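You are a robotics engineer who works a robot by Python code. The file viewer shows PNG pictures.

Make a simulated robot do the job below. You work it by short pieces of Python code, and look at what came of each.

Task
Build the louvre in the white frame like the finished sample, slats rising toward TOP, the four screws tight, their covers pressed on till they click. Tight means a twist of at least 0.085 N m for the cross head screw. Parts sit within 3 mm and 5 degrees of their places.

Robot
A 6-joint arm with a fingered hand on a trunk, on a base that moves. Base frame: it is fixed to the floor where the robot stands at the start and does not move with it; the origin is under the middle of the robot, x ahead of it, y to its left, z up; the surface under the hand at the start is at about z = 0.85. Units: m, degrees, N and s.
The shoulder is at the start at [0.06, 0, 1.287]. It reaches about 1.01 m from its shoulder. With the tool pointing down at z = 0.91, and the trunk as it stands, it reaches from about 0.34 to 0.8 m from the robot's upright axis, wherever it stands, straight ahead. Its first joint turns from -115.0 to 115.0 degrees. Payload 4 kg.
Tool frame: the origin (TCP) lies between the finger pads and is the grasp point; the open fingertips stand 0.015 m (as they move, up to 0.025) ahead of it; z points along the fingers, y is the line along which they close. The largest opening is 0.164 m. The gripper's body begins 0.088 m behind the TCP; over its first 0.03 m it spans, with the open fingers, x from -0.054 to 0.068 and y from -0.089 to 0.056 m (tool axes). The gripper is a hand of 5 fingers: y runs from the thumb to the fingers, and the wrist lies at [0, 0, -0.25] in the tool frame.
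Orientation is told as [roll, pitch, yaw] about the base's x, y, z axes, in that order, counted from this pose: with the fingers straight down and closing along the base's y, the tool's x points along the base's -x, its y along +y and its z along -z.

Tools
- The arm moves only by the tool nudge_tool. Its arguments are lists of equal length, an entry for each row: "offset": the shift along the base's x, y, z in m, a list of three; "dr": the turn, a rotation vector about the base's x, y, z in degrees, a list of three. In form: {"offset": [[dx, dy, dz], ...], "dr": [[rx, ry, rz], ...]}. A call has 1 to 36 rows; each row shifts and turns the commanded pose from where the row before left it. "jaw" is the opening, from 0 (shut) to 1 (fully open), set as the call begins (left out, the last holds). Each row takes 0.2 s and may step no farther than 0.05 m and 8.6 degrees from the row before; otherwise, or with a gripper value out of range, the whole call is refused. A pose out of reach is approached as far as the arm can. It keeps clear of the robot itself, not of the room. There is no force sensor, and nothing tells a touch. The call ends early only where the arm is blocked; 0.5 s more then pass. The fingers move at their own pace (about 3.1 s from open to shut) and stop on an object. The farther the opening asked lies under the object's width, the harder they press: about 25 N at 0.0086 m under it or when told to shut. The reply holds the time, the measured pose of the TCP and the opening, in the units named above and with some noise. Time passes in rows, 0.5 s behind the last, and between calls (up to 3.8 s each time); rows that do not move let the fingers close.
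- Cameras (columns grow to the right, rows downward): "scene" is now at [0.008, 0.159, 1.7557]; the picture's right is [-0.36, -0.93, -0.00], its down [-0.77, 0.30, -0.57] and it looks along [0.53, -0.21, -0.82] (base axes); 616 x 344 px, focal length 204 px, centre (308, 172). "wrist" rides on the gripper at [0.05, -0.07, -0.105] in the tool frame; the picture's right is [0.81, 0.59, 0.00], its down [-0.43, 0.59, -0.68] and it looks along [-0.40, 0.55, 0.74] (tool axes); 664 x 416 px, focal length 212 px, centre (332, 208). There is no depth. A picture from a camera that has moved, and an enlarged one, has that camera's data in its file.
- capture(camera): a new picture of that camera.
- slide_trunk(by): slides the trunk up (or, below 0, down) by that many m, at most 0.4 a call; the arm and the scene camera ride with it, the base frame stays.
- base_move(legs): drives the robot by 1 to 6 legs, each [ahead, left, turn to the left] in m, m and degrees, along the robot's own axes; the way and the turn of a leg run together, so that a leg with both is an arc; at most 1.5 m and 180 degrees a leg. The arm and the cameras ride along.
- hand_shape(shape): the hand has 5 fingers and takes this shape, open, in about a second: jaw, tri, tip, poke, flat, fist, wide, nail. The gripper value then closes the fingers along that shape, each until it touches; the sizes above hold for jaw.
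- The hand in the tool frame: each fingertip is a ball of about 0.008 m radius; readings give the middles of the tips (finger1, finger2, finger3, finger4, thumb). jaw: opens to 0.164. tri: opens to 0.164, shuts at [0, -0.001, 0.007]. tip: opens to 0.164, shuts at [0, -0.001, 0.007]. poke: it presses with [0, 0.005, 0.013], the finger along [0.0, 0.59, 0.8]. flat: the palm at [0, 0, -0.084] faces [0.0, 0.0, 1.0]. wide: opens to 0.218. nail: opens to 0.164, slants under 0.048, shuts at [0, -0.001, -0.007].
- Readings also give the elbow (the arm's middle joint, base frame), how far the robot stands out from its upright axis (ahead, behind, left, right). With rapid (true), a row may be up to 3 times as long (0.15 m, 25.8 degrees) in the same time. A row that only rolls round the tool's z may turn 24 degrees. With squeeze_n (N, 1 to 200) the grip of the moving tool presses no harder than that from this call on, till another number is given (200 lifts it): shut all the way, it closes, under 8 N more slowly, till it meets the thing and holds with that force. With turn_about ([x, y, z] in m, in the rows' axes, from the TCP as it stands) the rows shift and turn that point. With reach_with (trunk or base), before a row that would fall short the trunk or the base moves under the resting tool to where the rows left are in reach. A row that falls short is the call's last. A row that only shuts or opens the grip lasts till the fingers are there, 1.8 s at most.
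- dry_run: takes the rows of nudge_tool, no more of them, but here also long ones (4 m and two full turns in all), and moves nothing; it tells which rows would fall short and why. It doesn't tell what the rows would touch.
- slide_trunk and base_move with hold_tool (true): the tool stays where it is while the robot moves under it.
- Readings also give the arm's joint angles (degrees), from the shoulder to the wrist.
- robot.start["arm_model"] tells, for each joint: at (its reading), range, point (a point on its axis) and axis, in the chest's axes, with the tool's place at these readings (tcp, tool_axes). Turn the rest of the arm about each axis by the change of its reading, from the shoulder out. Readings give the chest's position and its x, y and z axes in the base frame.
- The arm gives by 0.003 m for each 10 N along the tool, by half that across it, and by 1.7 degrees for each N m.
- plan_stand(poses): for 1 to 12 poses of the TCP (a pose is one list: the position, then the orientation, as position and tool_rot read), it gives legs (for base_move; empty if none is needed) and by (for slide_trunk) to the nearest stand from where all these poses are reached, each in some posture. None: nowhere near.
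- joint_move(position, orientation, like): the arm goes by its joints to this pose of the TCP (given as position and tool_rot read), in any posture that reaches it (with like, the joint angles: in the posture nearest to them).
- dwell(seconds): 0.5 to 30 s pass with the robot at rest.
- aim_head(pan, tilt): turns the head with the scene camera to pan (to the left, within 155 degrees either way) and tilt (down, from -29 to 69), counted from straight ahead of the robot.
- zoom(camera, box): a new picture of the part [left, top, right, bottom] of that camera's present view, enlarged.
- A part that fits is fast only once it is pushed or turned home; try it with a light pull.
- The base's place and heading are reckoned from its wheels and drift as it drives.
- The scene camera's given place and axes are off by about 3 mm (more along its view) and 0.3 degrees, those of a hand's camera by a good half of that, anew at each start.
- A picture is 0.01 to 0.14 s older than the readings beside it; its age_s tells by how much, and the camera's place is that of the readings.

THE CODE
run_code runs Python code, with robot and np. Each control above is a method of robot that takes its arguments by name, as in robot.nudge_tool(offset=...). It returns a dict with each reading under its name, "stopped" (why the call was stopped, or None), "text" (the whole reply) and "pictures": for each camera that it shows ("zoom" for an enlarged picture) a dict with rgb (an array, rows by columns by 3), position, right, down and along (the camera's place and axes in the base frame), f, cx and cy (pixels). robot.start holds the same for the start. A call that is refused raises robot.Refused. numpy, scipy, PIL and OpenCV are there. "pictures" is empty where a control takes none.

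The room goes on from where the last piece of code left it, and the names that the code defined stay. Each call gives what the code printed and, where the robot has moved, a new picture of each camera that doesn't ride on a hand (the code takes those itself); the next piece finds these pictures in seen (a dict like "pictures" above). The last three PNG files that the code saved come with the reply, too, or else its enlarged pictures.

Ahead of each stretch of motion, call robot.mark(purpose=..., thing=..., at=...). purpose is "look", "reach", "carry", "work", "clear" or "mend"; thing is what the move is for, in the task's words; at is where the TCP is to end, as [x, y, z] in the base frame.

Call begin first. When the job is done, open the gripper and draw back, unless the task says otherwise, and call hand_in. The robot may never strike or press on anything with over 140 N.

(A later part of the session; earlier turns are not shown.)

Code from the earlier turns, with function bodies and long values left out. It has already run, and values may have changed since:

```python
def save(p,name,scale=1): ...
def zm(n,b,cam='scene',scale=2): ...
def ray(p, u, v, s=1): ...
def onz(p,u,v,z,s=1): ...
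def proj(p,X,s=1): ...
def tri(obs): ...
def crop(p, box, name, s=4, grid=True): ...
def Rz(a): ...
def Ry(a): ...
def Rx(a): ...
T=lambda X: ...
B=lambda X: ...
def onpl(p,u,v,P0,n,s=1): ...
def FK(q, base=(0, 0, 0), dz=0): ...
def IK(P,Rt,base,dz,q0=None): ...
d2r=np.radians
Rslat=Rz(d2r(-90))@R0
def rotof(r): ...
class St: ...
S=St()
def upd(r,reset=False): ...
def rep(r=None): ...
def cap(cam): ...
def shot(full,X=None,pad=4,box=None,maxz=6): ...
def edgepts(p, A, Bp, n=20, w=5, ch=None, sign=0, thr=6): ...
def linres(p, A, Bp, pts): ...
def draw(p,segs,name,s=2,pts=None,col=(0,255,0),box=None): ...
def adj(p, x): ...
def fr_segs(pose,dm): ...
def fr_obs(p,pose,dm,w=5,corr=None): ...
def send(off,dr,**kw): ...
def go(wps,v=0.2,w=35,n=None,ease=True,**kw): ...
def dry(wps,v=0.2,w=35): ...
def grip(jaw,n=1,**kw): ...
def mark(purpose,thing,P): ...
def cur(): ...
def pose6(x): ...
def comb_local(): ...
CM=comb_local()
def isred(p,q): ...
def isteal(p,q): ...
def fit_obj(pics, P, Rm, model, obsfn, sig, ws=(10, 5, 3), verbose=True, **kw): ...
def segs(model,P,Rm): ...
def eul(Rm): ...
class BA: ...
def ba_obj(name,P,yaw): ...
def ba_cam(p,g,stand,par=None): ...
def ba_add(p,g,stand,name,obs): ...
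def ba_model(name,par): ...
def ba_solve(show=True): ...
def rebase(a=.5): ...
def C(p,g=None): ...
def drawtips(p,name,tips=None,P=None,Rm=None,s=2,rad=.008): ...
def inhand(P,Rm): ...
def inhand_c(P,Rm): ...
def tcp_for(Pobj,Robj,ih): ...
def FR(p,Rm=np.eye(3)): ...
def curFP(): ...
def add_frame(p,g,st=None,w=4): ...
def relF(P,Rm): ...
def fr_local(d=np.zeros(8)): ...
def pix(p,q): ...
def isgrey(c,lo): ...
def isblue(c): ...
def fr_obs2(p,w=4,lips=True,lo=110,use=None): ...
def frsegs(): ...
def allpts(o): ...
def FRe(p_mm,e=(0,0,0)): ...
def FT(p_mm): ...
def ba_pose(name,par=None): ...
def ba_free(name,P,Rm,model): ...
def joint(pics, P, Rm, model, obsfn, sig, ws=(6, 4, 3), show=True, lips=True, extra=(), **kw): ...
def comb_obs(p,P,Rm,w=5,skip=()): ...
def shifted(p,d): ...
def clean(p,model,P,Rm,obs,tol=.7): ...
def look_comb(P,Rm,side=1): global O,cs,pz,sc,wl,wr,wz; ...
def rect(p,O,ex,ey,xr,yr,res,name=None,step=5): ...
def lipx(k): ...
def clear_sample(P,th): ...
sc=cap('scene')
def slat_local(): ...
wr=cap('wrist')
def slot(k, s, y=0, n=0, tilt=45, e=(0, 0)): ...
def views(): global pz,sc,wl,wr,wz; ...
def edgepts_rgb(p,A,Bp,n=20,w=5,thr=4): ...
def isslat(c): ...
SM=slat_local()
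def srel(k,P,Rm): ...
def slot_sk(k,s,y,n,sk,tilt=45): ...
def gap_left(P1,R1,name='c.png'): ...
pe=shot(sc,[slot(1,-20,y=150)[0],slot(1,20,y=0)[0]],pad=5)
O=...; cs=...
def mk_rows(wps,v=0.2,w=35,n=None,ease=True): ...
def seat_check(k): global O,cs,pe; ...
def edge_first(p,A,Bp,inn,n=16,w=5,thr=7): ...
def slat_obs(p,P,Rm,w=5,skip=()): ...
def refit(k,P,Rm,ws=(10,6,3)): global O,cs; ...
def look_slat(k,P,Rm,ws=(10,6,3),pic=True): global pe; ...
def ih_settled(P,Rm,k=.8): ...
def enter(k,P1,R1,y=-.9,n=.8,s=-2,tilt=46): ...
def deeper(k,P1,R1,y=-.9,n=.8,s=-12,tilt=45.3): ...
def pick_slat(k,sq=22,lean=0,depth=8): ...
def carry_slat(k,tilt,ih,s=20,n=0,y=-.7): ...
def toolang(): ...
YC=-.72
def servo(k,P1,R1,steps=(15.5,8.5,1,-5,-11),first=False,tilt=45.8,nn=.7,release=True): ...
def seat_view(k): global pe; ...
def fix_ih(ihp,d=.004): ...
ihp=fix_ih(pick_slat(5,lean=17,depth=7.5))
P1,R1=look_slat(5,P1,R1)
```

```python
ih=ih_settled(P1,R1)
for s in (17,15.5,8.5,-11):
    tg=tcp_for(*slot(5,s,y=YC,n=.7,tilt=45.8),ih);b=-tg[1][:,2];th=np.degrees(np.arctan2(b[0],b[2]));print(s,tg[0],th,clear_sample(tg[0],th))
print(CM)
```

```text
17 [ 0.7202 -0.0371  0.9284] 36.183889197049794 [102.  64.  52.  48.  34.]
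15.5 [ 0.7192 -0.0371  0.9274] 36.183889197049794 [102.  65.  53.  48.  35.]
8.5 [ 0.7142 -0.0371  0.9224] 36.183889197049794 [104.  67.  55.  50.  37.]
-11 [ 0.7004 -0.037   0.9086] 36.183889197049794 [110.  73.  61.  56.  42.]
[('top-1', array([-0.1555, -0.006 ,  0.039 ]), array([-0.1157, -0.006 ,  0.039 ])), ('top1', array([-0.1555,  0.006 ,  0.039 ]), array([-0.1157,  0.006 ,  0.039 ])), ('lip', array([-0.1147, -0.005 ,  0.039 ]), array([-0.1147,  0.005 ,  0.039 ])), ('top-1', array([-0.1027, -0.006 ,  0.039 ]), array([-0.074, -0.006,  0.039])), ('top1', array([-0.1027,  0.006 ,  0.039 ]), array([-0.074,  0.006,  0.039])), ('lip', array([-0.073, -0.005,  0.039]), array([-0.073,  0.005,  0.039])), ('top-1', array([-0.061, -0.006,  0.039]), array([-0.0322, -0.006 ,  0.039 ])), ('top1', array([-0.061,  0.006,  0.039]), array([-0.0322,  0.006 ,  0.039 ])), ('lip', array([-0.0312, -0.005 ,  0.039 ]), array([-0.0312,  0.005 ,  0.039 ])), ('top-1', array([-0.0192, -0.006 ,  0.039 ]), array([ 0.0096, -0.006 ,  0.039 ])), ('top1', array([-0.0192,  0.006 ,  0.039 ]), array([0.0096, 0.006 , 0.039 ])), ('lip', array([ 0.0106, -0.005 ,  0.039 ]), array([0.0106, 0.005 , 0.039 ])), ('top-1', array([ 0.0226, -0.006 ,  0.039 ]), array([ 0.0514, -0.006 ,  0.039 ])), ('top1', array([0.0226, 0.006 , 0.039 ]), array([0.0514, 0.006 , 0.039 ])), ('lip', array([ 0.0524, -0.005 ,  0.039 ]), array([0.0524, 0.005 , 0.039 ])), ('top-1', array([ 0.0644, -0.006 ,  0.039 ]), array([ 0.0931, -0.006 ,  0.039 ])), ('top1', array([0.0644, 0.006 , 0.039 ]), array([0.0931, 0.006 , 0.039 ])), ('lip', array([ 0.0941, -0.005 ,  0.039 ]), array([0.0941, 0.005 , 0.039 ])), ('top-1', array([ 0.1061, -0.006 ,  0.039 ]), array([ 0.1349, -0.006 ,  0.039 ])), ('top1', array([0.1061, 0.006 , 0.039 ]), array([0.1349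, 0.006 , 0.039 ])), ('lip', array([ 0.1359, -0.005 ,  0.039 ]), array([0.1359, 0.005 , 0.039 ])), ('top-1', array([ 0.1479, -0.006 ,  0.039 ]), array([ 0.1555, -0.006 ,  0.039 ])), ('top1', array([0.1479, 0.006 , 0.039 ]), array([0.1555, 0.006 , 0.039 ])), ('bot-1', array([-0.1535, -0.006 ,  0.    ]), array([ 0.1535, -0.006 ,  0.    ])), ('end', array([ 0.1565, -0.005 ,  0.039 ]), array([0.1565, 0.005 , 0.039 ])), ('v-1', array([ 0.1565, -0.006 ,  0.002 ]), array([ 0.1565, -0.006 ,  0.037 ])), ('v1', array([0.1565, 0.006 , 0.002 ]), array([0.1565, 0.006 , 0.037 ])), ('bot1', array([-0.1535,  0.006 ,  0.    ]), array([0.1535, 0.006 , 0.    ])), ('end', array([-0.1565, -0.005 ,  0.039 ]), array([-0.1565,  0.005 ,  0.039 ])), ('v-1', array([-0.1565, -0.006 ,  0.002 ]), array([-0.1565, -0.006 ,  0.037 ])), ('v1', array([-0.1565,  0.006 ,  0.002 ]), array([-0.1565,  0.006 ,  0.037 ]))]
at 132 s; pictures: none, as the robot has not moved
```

```python
mark('carry','slat 5 into its slots',tcp_for(*slot(5,-11,y=YC,n=.7,tilt=45.8),ih)[0])
P1,R1,ok=servo(5,P1,R1,first=True);print(ok,toolang())
```

```text
t 132.9 stopped None | TCP(table) [ 0.7202 -0.0381  0.9261] cmd-meas mm [-1.1  1.   1.3] rot err [-0.11 -0.    0.1 ] w 0.0002 q [14. 62.  0. 79. -4. 75. -4.] chest z 1.2867
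  res [('scene', 133, 0.13, 214, 0.14), ('scene', 130, 0.08, 126, 0.27), ('wrist', 76, 0.1, 40, 0.34), ('wrist', 78, 0.08, 113, 0.23)] cam shifts {'s': array([ 0.1, -0. ,  0.1]), 'w': array([ 1.6, -0.7, -0.1])}
  rel frame [64.7 -1.  48.3] [ 0.64 44.39  0.27] sd [0.31 0.16 0.15] [0.08 0.18 0.11]
  slot 5: s 15.9 n 1.65 y -0.97 tilt 44.4 | left end ds 1.14 dn -0.51
   ends [[(20, -0.13)], [(20, -0.32)], [(12, 0.07)], [(10, 0.08)]]
  seen gap lower 1.88 upper 3.31 | true gap at lower corner 1.50 upper 1.67 | model gap 1.45 corner z 49.5
t 134.0 stopped None | TCP(table) [ 0.7147 -0.0373  0.9229] cmd-meas mm [-0.7  0.8 -0.7] rot err [-0.01 -0.08  0.09] w 0.0002 q [14. 63.  0. 78. -4. 76. -3.] chest z 1.2867
  res [('scene', 130, 0.09, 210, 0.16), ('scene', 130, 0.09, 128, 0.26), ('wrist', 81, 0.12, 44, 0.3), ('wrist', 86, 0.07, 108, 0.23)] cam shifts {'s': array([ 0.1, -0. ,  0.1]), 'w': array([-0. ,  0. ,  0.8])}
  rel frame [59.1 -1.2 44.9] [-0.53 45.3  -1.22] sd [0.28 0.16 0.16] [0.08 0.17 0.11]
  slot 5: s 9.4 n 0.10 y -1.21 tilt 45.3 | left end ds 0.85 dn 2.20
   ends [[(20, -0.2)], [(20, -0.49)], [(15, 0.1)], [(15, 0.05)]]
  seen gap lower 1.88 upper 2.82 | true gap at lower corner 1.84 upper 1.56 | model gap 1.67 corner z 43.9
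t 135.3 stopped None | TCP(table) [ 0.7097 -0.0367  0.918 ] cmd-meas mm [-1.2  0.9 -2.2] rot err [0.26 0.01 0.23] w 0.0002 q [13. 63.  0. 80. -4. 75. -3.] chest z 1.2867
  res [('scene', 127, 0.12, 213, 0.18), ('scene', 127, 0.1, 130, 0.26), ('wrist', 78, 0.11, 35, 0.3), ('wrist', 83, 0.1, 103, 0.24)] cam shifts {'s': array([ 0.1, -0. ,  0. ]), 'w': array([1.3, 0.5, 0. ])}
  rel frame [54.3 -0.3 38.8] [ 1.55 43.68 -0.45] sd [0.28 0.16 0.16] [0.08 0.17 0.12]
  slot 5: s 1.8 n 1.00 y -0.33 tilt 43.7 | left end ds 4.78 dn 0.72
   ends [[(20, -0.25)], [(20, -0.55)], [(13, 0.15)], [(13, 0.11)]]
  seen gap lower 1.02 upper 2.72 | true gap at lower corner 0.90 upper 1.71 | model gap 0.85 corner z 41.7
CHECK
False 37.6
at 135 s; pictures: scene, c.png, b.png
```

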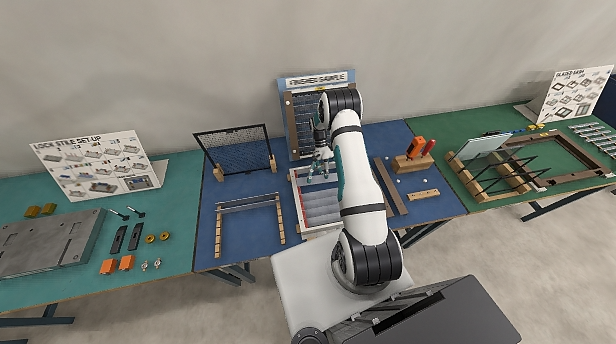

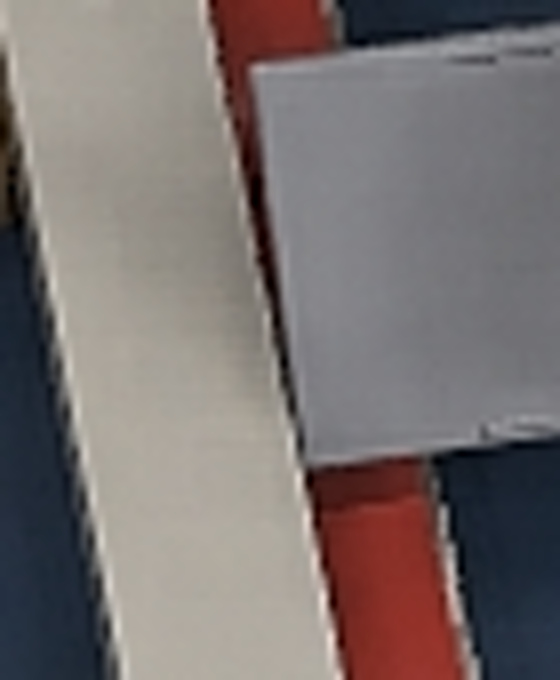

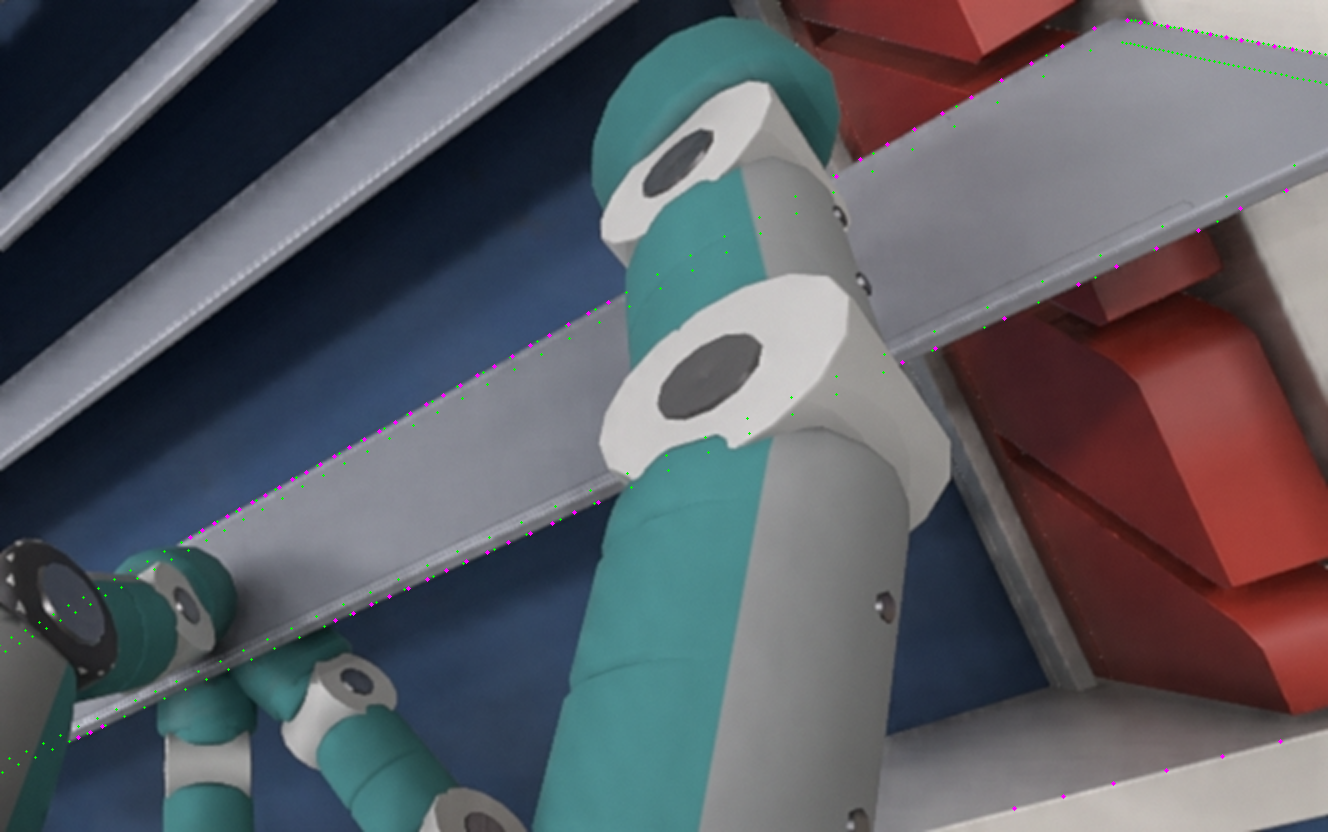

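```python
def square(k,P1,R1,s,n=.5,tilt=45.8,g=.85,y=None,rows=3):
    s0,n0,y0,t0,ds,dn=S.sr;ih=ih_settled(P1,R1)
    e=(np.degrees(ds/146.8)*(1-g),-np.degrees(dn/146.8)*(1-g))
    go([tcp_for(*slot(k,s,y=YC if y is None else y,n=n,tilt=tilt,e=e),ih)],n=rows)
    P1,R1=look_slat(k,S.cP+S.cR@ih[0],S.cR@ih[1]);gap_left(P1,R1);print(toolang());return P1,R1
P1,R1=square(5,P1,R1,1.5,tilt=44.5)
```

```text
t 136.2 stopped None | TCP(table) [ 0.7105 -0.0356  0.9177] cmd-meas mm [-2.  -0.1 -0.3] rot err [ 0.08 -0.02  0.04] w 0.0002 q [13. 63.  0. 79. -5. 76. -3.] chest z 1.2867
  res [('scene', 124, 0.09, 213, 0.16), ('scene', 124, 0.08, 127, 0.33), ('wrist', 76, 0.08, 35, 0.24), ('wrist', 85, 0.08, 99, 0.21)] cam shifts {'s': array([ 0.1, -0.1,  0. ]), 'w': array([-0. , -0.7,  0.6])}
  rel frame [53.9 -1.2 39.6] [-1.34 42.82 -0.63] sd [0.28 0.16 0.17] [0.09 0.17 0.12]
  slot 5: s 2.0 n 0.16 y -1.24 tilt 42.8 | left end ds -2.30 dn 1.26
   ends [[(19, -0.11)], [(19, -0.46)], [(15, 0.11)], [(15, 0.04)]]
  seen gap lower 1.78 upper 1.60 | true gap at lower corner 2.17 upper 0.27 | model gap 1.71 corner z 37.0
38.4
at 136 s; pictures: scene, b.png, c.png
```

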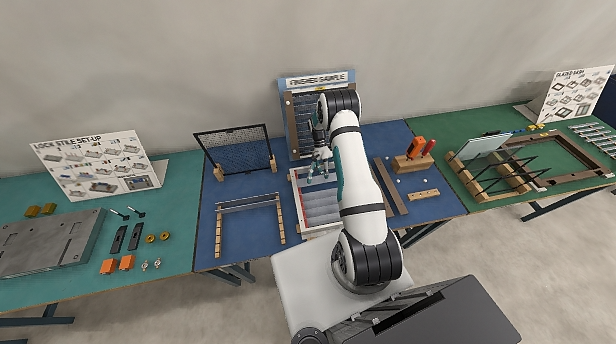

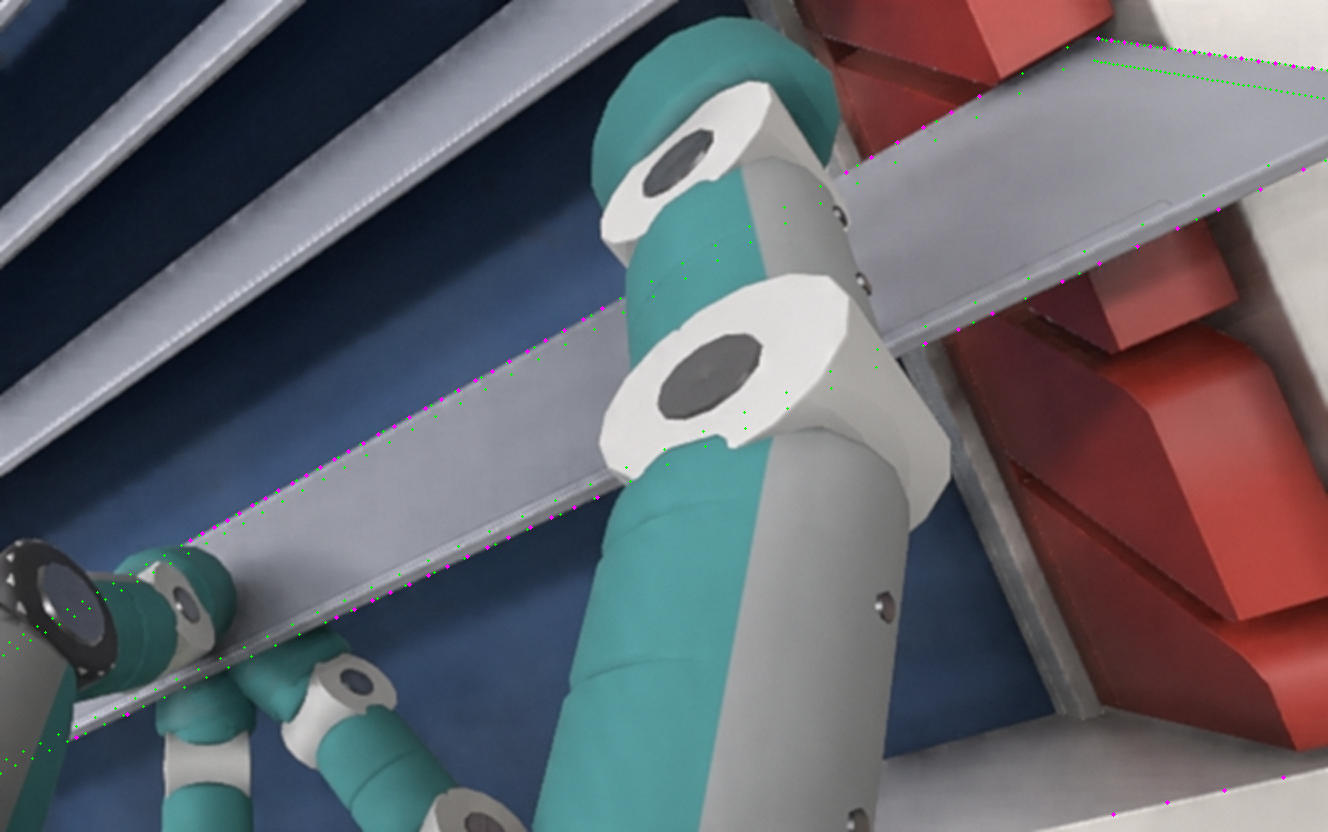

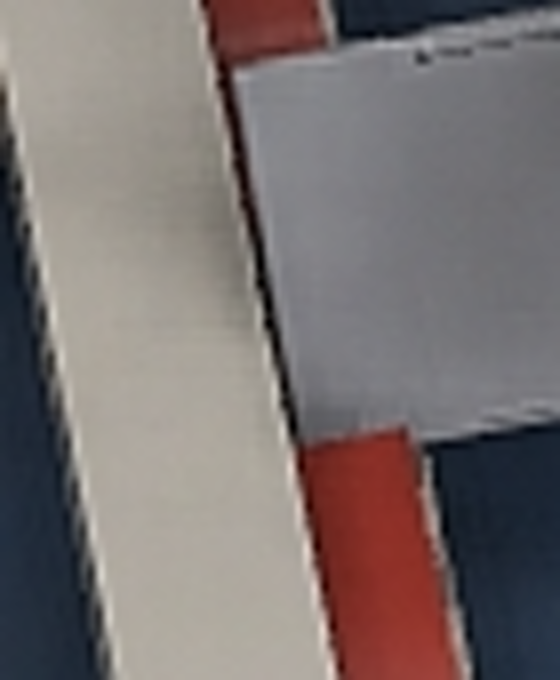

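```python
def feed(k,P1,R1,s,n=.7,tilt=None,g=.8,gs=None,y=None,rows=4,first=False):
    s0,n0,y0,t0,ds,dn=S.sr;ih=ih_settled(P1,R1) if first else inhand_c(P1,R1)
    gs=g if gs is None else gs
    e=(np.degrees(ds/146.8)*(1-gs),-np.degrees(dn/146.8)*(1-g));tl=t0 if tilt is None else tilt;y=YC if y is None else y
    go([tcp_for(*slot(k,s0-.15*(s0-s),y=y,n=n,tilt=tl,e=e),ih),tcp_for(*slot(k,s,y=y,n=n,tilt=tl,e=e),ih)],n=rows)
    P1,R1=look_slat(k,S.cP+S.cR@ih[0],S.cR@ih[1]);gap_left(P1,R1);print(toolang());return P1,R1
P1,R1=feed(5,P1,R1,-4,tilt=43.5,gs=.6)
```

```text
t 137.4 stopped None | TCP(table) [ 0.7068 -0.036   0.9133] cmd-meas mm [-1.9  0.5 -0.8] rot err [ 0.16  0.22 -0.07] w 0.0002 q [13. 64.  0. 79. -5. 76. -4.] chest z 1.2867
  res [('scene', 122, 0.09, 210, 0.15), ('scene', 120, 0.11, 130, 0.28), ('wrist', 79, 0.09, 19, 0.19), ('wrist', 78, 0.1, 84, 0.19)] cam shifts {'s': array([ 0.1, -0. ,  0. ]), 'w': array([-0.2, -0.2,  0.8])}
  rel frame [50.7 -0.5 35.1] [ 0.77 43.5  -0.23] sd [0.29 0.17 0.18] [0.09 0.17 0.12]
  slot 5: s -3.4 n 1.05 y -0.46 tilt 43.5 | left end ds 2.38 dn 0.37
   ends [[(18, -0.15)], [(18, -0.65)], [(13, 0.07)], [(13, 0.09)]]
  seen gap lower 1.32 upper 2.01 | true gap at lower corner 1.49 upper 0.80 | model gap 0.95 corner z 36.5
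38.8
at 137 s; pictures: scene, b.png, c.png
```

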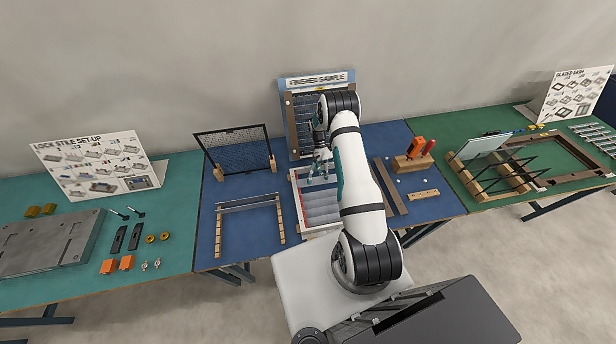

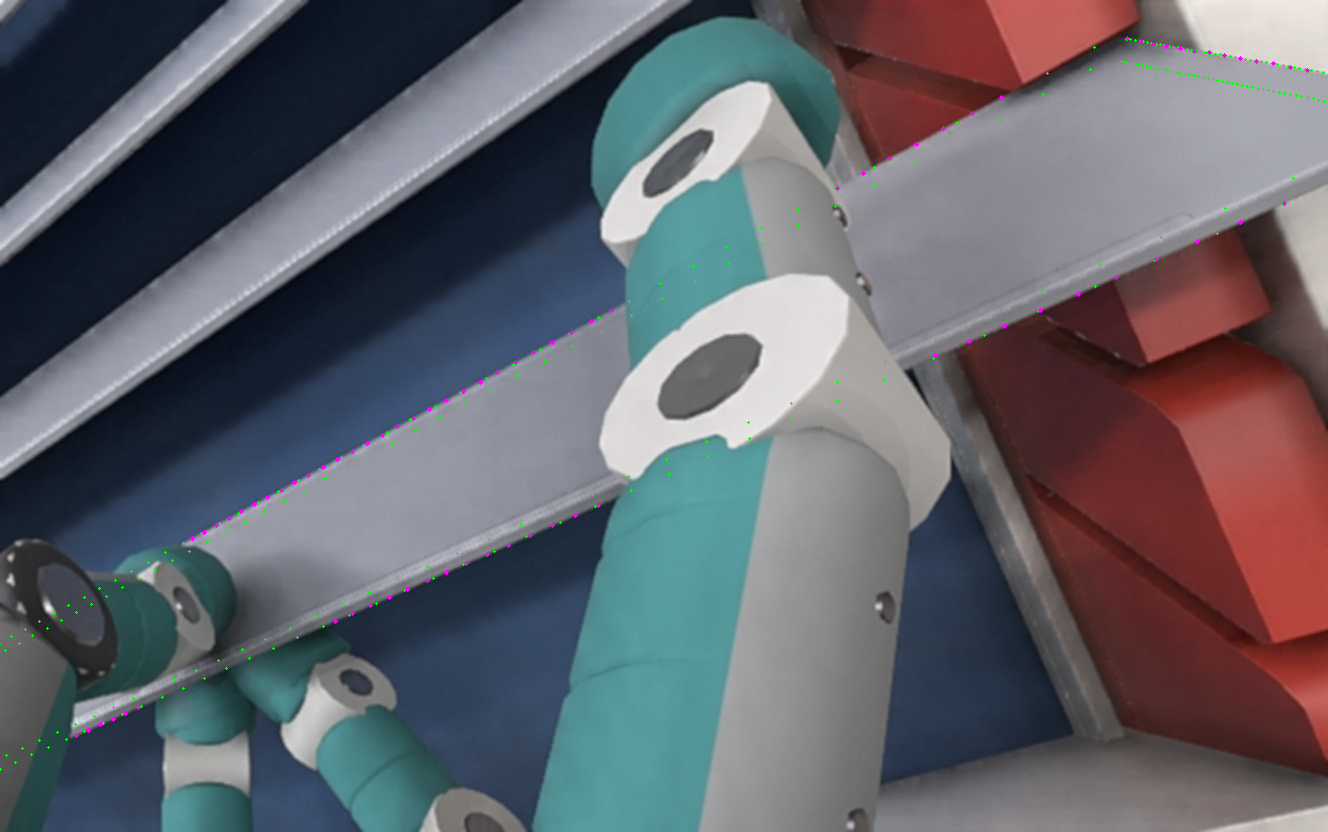

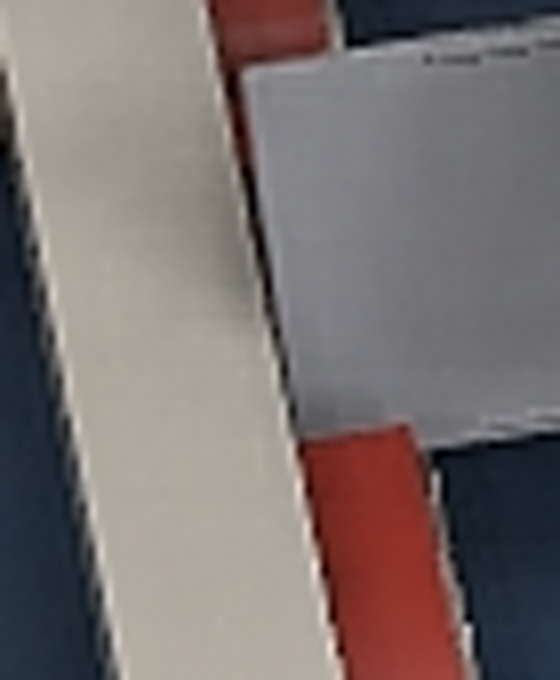

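```python
def feed2(k,P1,R1,s,n=.7,ds=0,dn=0,tilt=None,y=None,rows=4,first=False,f=.15):
    s0,n0,y0,t0,_,_=S.sr;ih=ih_settled(P1,R1) if first else inhand_c(P1,R1)
    e=(np.degrees(ds/146.8),-np.degrees(dn/146.8));tl=t0 if tilt is None else tilt;y=YC if y is None else y
    go([tcp_for(*slot(k,s0-f*(s0-s),y=y,n=n,tilt=tl,e=e),ih),tcp_for(*slot(k,s,y=y,n=n,tilt=tl,e=e),ih)],n=rows)
    P1,R1=look_slat(k,S.cP+S.cR@ih[0],S.cR@ih[1]);gap_left(P1,R1);print(toolang());return P1,R1
P1,R1=feed2(5,P1,R1,-9,n=.55,ds=0,dn=-.2,tilt=44,y=-.8)
```

```text
t 138.6 stopped None | TCP(table) [ 0.7027 -0.0371  0.909 ] cmd-meas mm [-1.9  1.8 -0.4] rot err [0.11 0.05 0.16] w 0.0002 q [13. 64.  0. 79. -6. 76. -4.] chest z 1.2888
  res [('scene', 118, 0.11, 210, 0.16), ('scene', 119, 0.12, 129, 0.26), ('wrist', 75, 0.1, 20, 0.16), ('wrist', 74, 0.09, 81, 0.2)] cam shifts {'s': array([ 0.1, -0.1,  0. ]), 'w': array([-0. , -0.4,  0.1])}
  rel frame [47.1 -0.1 31.7] [ 2.44 41.87 -0.5 ] sd [0.27 0.17 0.18] [0.09 0.17 0.12]
  slot 5: s -8.3 n 0.88 y -0.14 tilt 41.9 | left end ds 7.14 dn 0.56
   ends [[(17, -0.31)], [(18, -0.53)], [(10, 0.19)], [(10, 0.11)]]
  seen gap lower 1.05 upper 3.44 | true gap at lower corner 0.93 upper 2.70 | model gap 0.82 corner z 36.4
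39.5
at 139 s; pictures: scene, b.png, c.png
```

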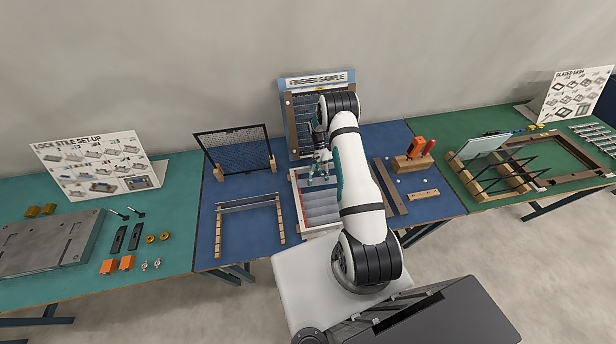

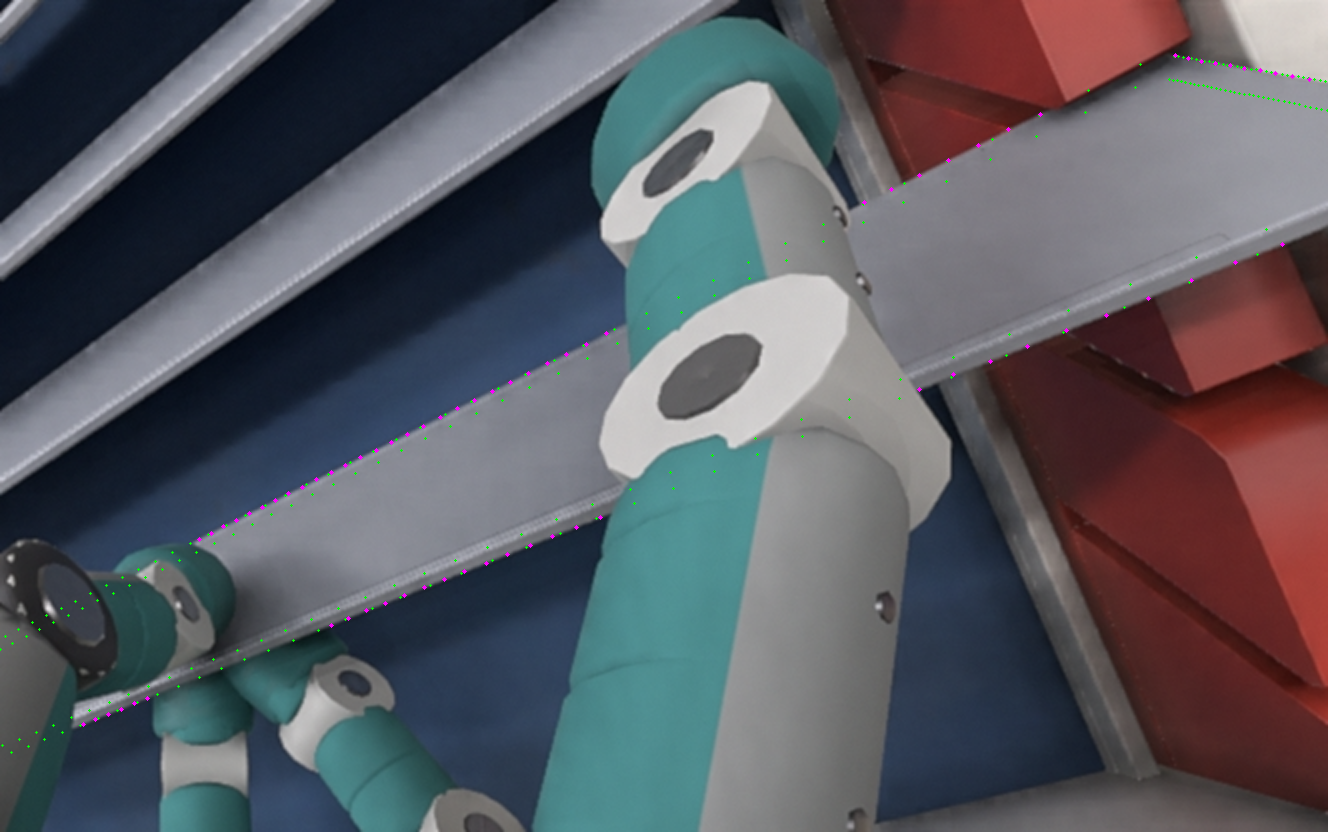

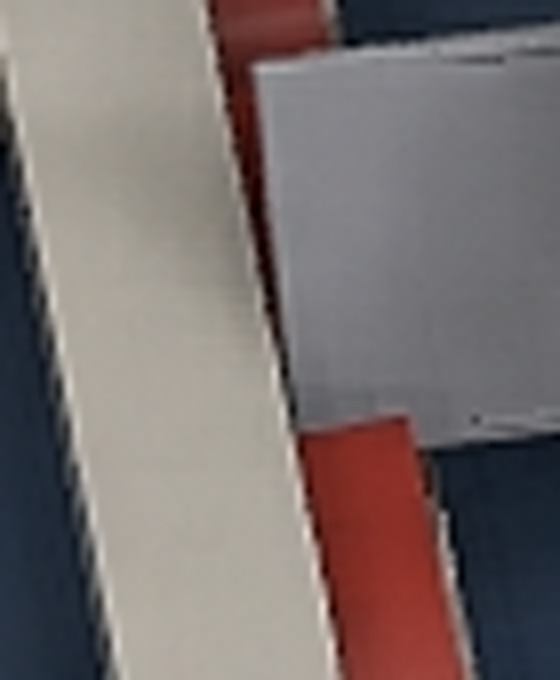

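```python
mark('mend','slat 5 skewed in its slots',cur()[0])
P1,R1=feed2(5,P1,R1,-3.8,n=.8,ds=2.3,dn=.2,tilt=42.5,y=-.5,first=True,f=.5,rows=3)
```

```text
t 139.5 stopped None | TCP(table) [ 0.7051 -0.0349  0.912 ] cmd-meas mm [-0.1 -0.9 -0. ] rot err [ 0.06  0.3  -0.16] w 0.0002 q [12. 65.  0. 78. -7. 77. -3.] chest z 1.287
  res [('scene', 110, 0.07, 213, 0.16), ('scene', 109, 0.08, 133, 0.33), ('wrist', 66, 0.08, 28, 0.19), ('wrist', 76, 0.11, 86, 0.18)] cam shifts {'s': array([ 0.2, -0.1, -0. ]), 'w': array([ 0.3, -1. ,  1. ])}
  rel frame [49.9 -2.3 34.4] [-3.04 43.9  -0.11] sd [0.28 0.17 0.19] [0.09 0.18 0.13]
  slot 5: s -4.5 n 0.99 y -2.25 tilt 43.9 | left end ds -7.59 dn 0.35
   ends [[(13, 0.01)], [(13, -0.39)], [(9, 0.08)], [(10, 0.08)]]
  seen gap lower 5.48 upper 1.05 | true gap at lower corner 7.14 upper -1.49 | model gap 2.82 corner z 28.8
39.8
at 140 s; pictures: scene, b.png, c.png
```

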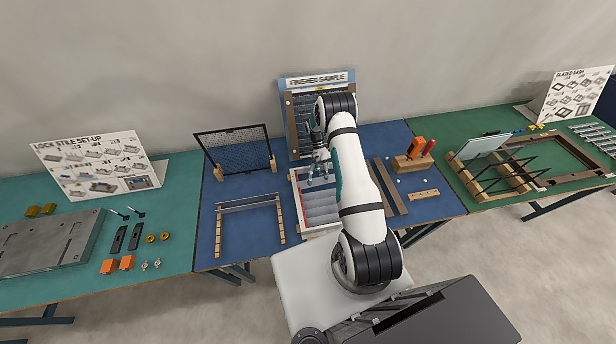

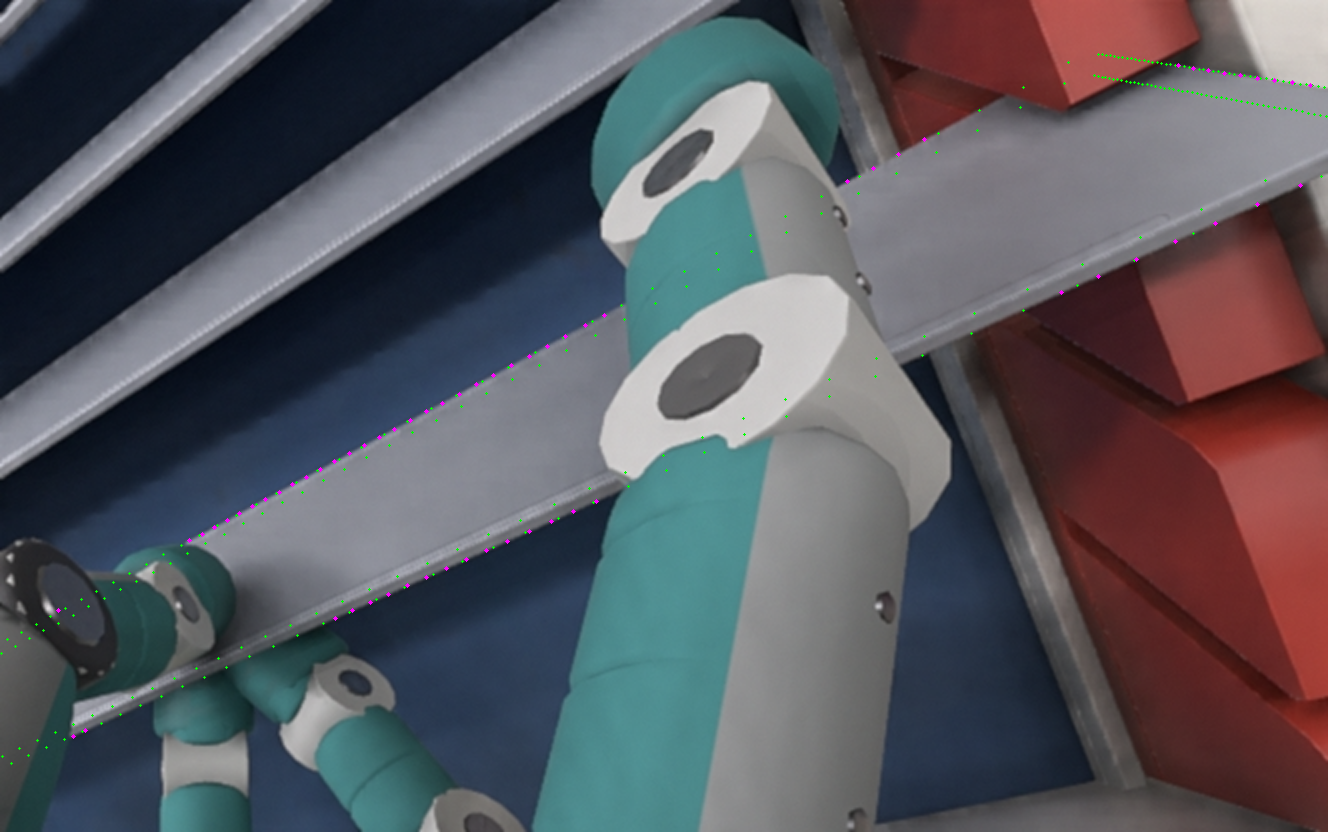

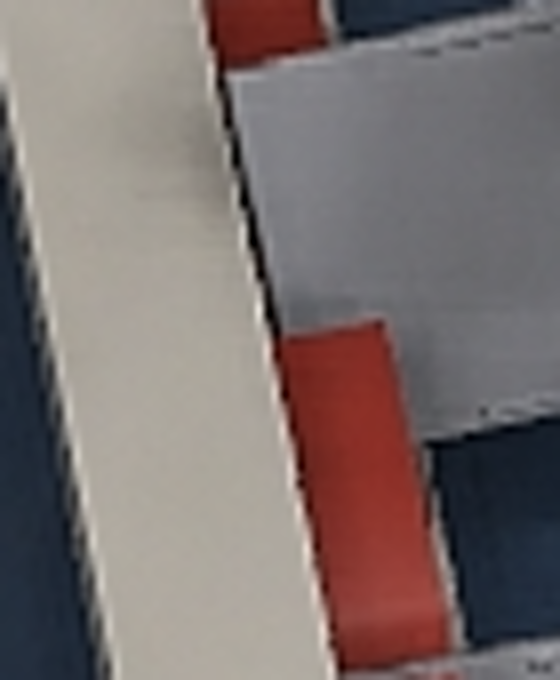

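```python
mark('carry','slat 5 into its slots',cur()[0])
P1,R1=feed2(5,P1,R1,-11,n=.8,ds=.6,dn=.2,tilt=44,y=-1.0,first=True,f=.9,rows=4)
```

```text
t 140.8 stopped None | TCP(table) [ 0.7007 -0.0353  0.9075] cmd-meas mm [-1.1 -0.5  0.1] rot err [-0.01 -0.02 -0.17] w 0.0002 q [13. 65.  0. 78. -5. 77. -5.] chest z 1.287
  res [('scene', 115, 0.1, 213, 0.17), ('scene', 114, 0.08, 136, 0.26), ('wrist', 72, 0.07, 27, 0.3), ('wrist', 74, 0.11, 92, 0.2)] cam shifts {'s': array([ 0.1, -0.1, -0. ]), 'w': array([ 0.9, -0.4,  1.4])}
  rel frame [45.  -0.9 29.8] [-0.25 42.17 -0.23] sd [0.27 0.18 0.18] [0.09 0.16 0.12]
  slot 5: s -11.1 n 0.78 y -0.86 tilt 42.2 | left end ds -0.24 dn 0.44
   ends [[(12, -0.1)], [(12, -0.58)], [(11, 0.09)], [(10, -0.02)]]
  seen gap lower 4.49 upper 1.35 | true gap at lower corner 5.13 upper -0.89 | model gap 1.34 corner z 29.4
40.2
at 141 s; pictures: scene, b.png, c.png
```

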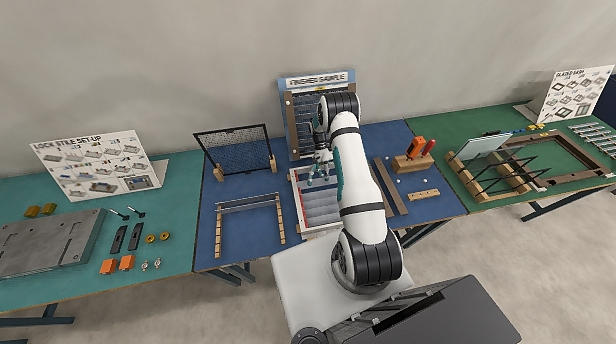

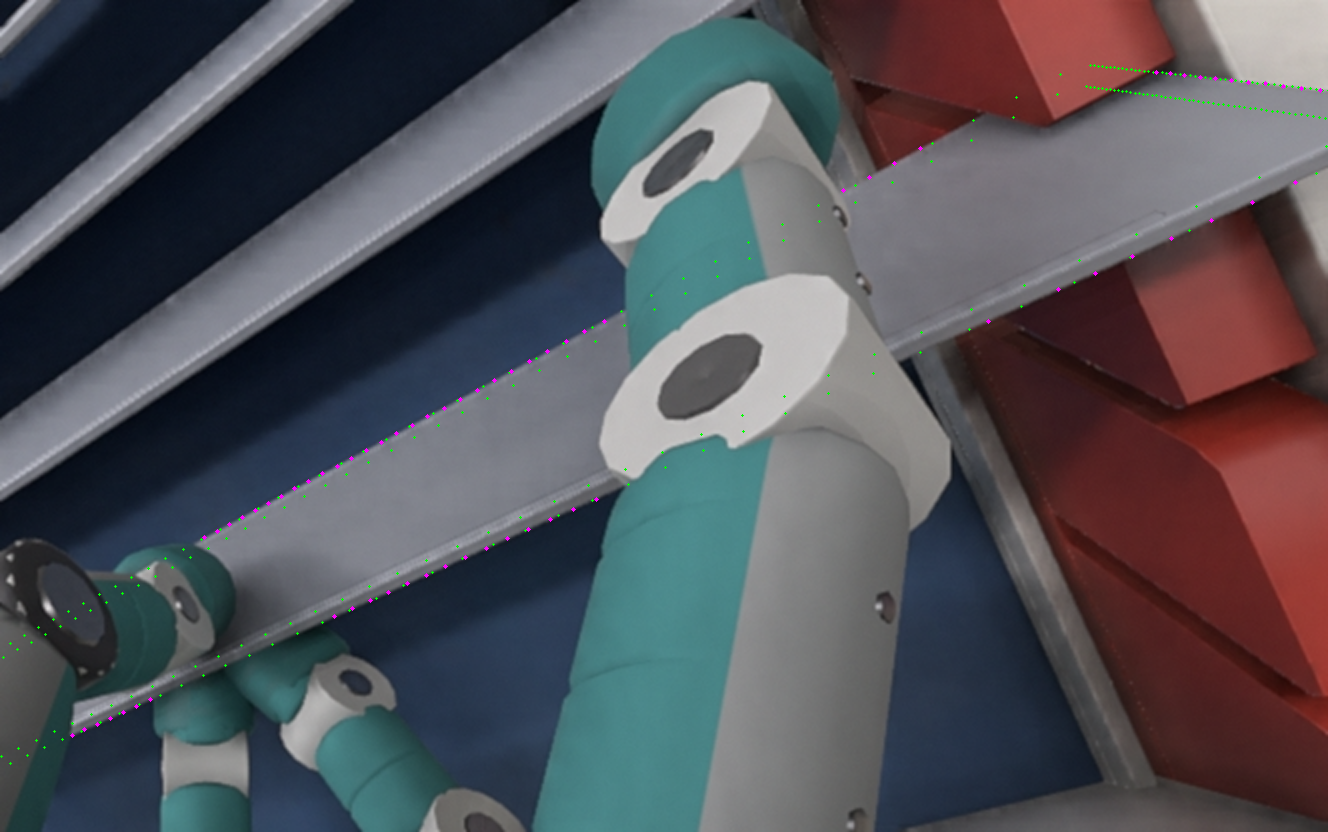

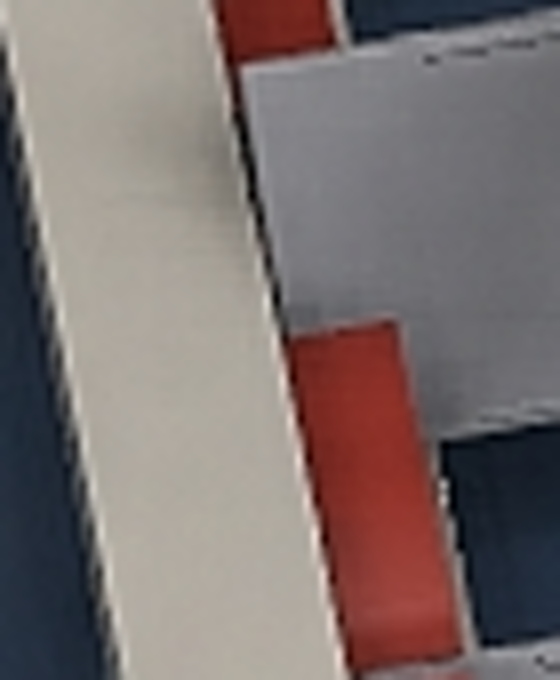

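```python
mark('clear','slat 5 in its slots',cur()[0]);r=grip(0.07,n=3);print(r['fingertips']);seat_view(5)
```

```text
t 142.7 stopped None | TCP(table) [ 0.7004 -0.0358  0.9077] cmd-meas mm [-0.7 -0.  -0.1] rot err [ 0.09 -0.02 -0.17] w 0.0121 q [13. 65.  0. 78. -5. 77. -5.] chest z 1.287
[[0.1122, -0.0358, -0.0095], [0.008, 0.011, 0.0054], [-0.0089, 0.0112, 0.0069], [-0.1096, -0.0365, -0.0082], [-0.0008, -0.0133, 0.0064]]
at 143 s; pictures: scene, a.png, b.png
```

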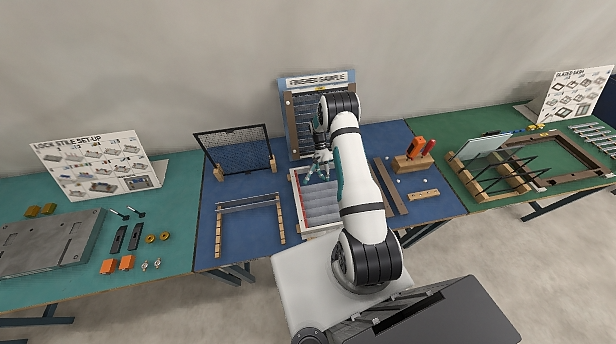

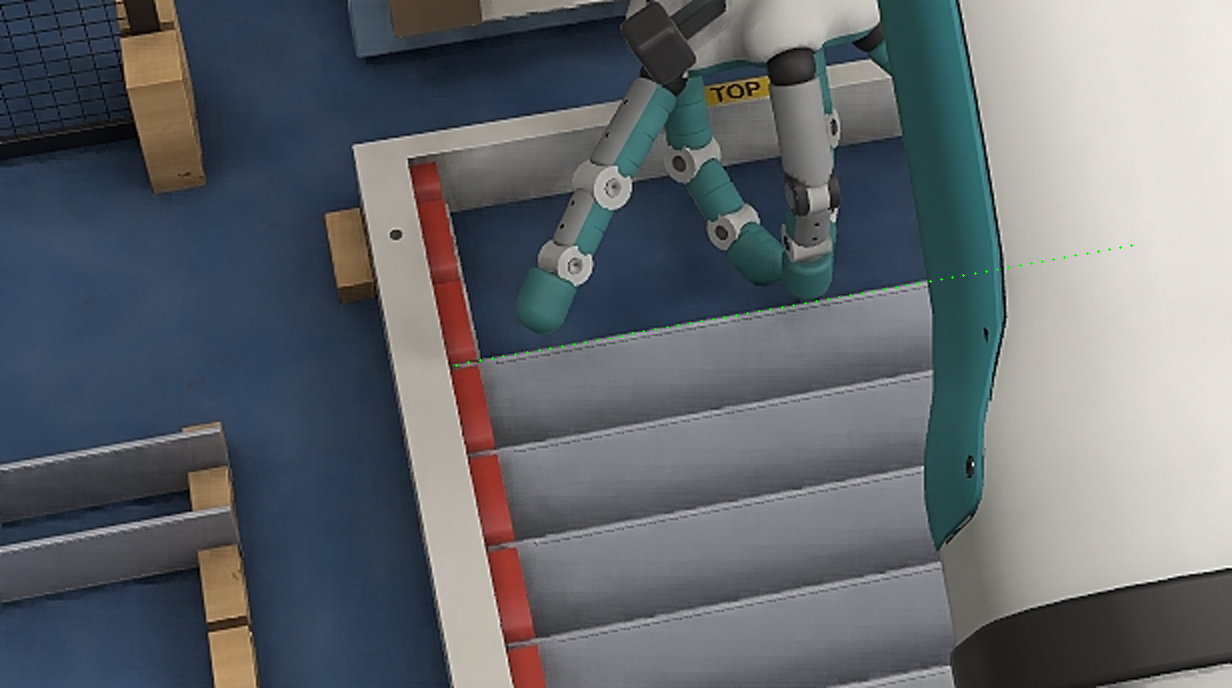

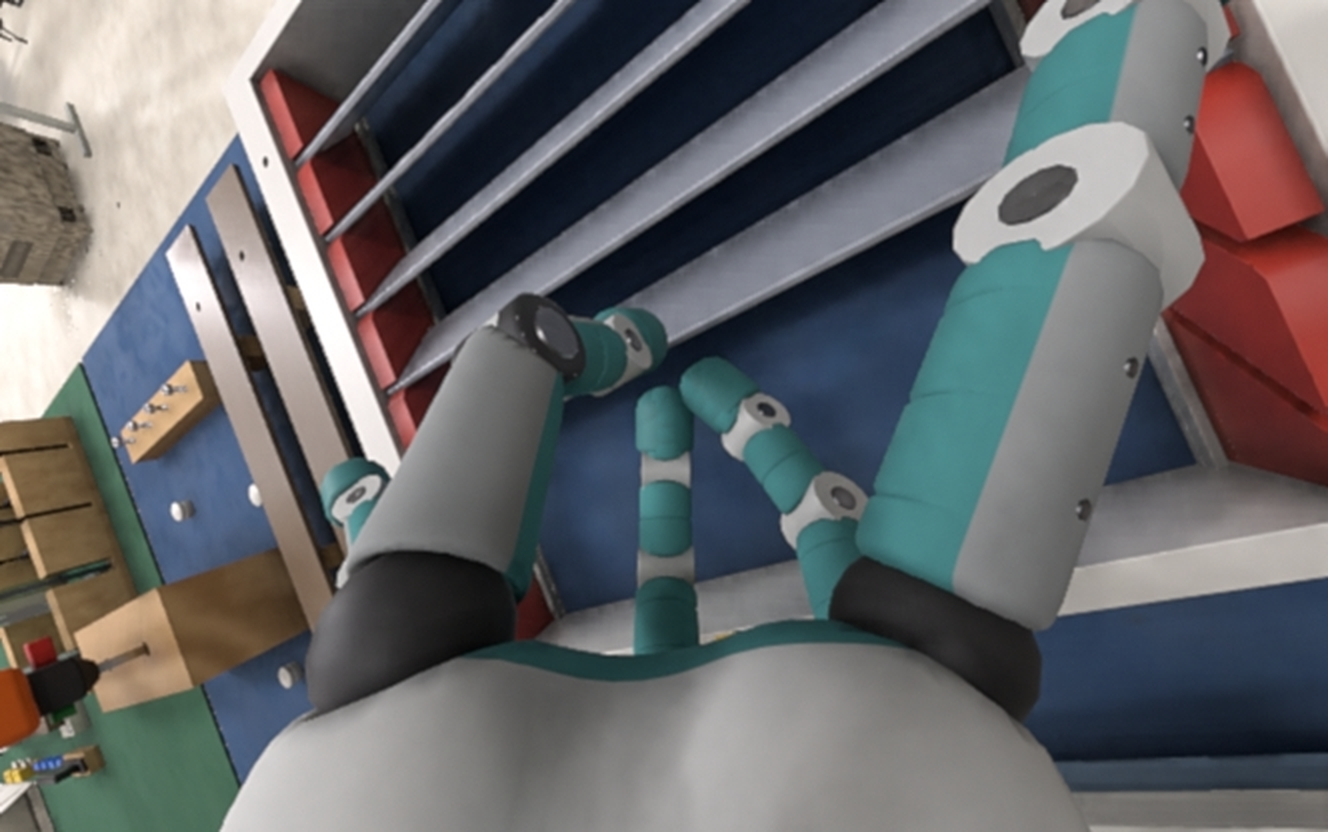

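```python
A3=dict(wr=wr,sc=sc,wz=shot(wr,box=[0,60,260,223]),wz2=shot(wr,box=[0,220,260,383]))
YC=-1.0
def ih_guess(tl,org=(.0015,-.006,.039)):
    R_=Rslat.T@Ry(d2r(tl));return (np.array(org),R_)
ihg=ih_guess(10.5)
print(ihg[1].round(3));print(inhand(P1,R1))
for k,tl in((6,42.5),(7,33)):
  for s in(21,0,-11):
    tg=tcp_for(*slot(k,s,y=YC,n=0,tilt=tl),ihg);b=-tg[1][:,2];th=np.degrees(np.arctan2(b[0],b[2]));print(k,s,tg[0],round(th,1),clear_sample(tg[0],th))
```

```text
[[-0.     1.    -0.   ]
 [ 0.983  0.     0.182]
 [ 0.182  0.    -0.983]]
(array([ 0.0014, -0.0023,  0.0381]), array([[-0.0575,  0.9972, -0.0477],
       [ 0.9978,  0.059 ,  0.0314],
       [ 0.0341, -0.0458, -0.9984]]))
6 21 [ 0.7636 -0.0384  0.9332] 32.0 [66. 32. 23. 20. 16.]
6 0 [ 0.7488 -0.0383  0.9184] 32.0 [72. 38. 29. 26. 22.]
6 -11 [ 0.741  -0.0382  0.9106] 32.0 [75. 41. 32. 30. 26.]
7 21 [ 0.8001 -0.0386  0.9371] 22.5 [35.  9.  7.  9. 27.]
7 0 [ 0.7853 -0.0385  0.9222] 22.5 [41. 16. 13. 16. 33.]
7 -11 [ 0.7775 -0.0385  0.9144] 22.5 [45. 19. 16. 19. 36.]
at 143 s; pictures: 525_zoom.png, 526_zoom.png
```

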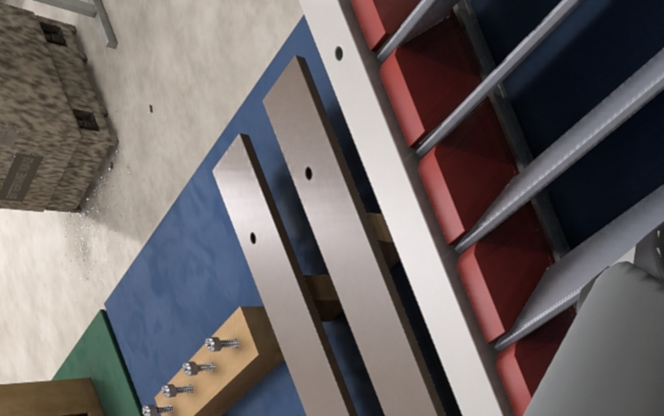

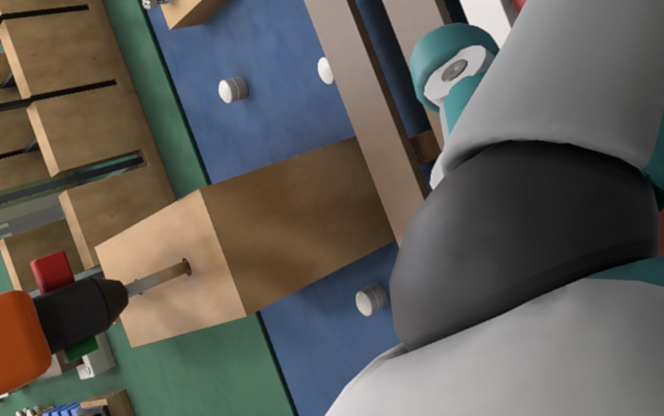

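```python
ihp=pick_slat(6,sq=22,lean=13,depth=8);print(ihp[0],ihp[1].round(3))
ihg=ih_guess(10.5,(.0005,-.006,.039))
carry_slat(6,41.5,ihg,s=21,n=0,y=YC)
P1,R1=look_slat(6,S.P+S.R@ihg[0],S.R@ihg[1],ws=(20,12,6,3));print(toolang(),inhand(P1,R1)[0]);gap_left(P1,R1)
```

```text
t 146.8 stopped None | TCP(table) [0.6371 0.3541 0.8966] cmd-meas mm [-1.3 -0.7 -1. ] rot err [ 0.08 -0.2   0.1 ] w 0.0203 q [-36.  47.   0. 111. -35.  16.  80.] chest z 1.2873
t 148.7 stopped None | TCP(table) [0.6378 0.3544 0.8955] cmd-meas mm [-2.  -1.   0.1] rot err [ 0.18 -0.2   0.  ] w 0.0017 q [-36.  47.   0. 111. -35.  16.  80.] chest z 1.2873
[[0.0977, -0.0313, 0.0013], [0.0064, 0.0076, 0.0068], [-0.0054, 0.007, 0.0071], [-0.099, -0.0316, 0.0005], [0.0003, -0.0064, 0.0032]]
[ 0.0005 -0.008   0.0401] [[-0.     1.     0.001]
 [ 0.974 -0.     0.225]
 [ 0.225  0.001 -0.974]]
t 152.9 stopped None | TCP(table) [ 0.7646 -0.0381  0.9321] cmd-meas mm [-1.5  0.7  1.6] rot err [-0.1   0.2  -0.02] w 0.0019 q [14. 63.  0. 73. -2. 75. -3.] chest z 1.2859
  res [('scene', 134, 0.1, 191, 0.18), ('scene', 135, 0.07, 79, 0.35), ('wrist', 81, 0.09, 30, 0.22), ('wrist', 82, 0.08, 69, 0.18)] cam shifts {'s': array([ 0.1, -0.1,  0.2]), 'w': array([ 0.4, -1.4, -0.5])}
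  rel frame [113.   -2.5  54.5] [ 0.31 43.88  0.06] sd [0.3  0.18 0.2 ] [0.08 0.2  0.12]
  slot 6: s 24.9 n 1.82 y -2.50 tilt 43.9 | left end ds 0.70 dn -0.12
   ends [[(20, -0.23)], [(20, -0.36)], [(10, 0.08)], [(9, 0.03)]]
30.8 [-0.0004 -0.0055  0.0351]
  seen gap lower 4.06 upper 0.06 | true gap at lower corner 5.16 upper -1.03 | model gap 3.03 corner z 55.1
at 153 s; pictures: scene, b.png, c.png
```

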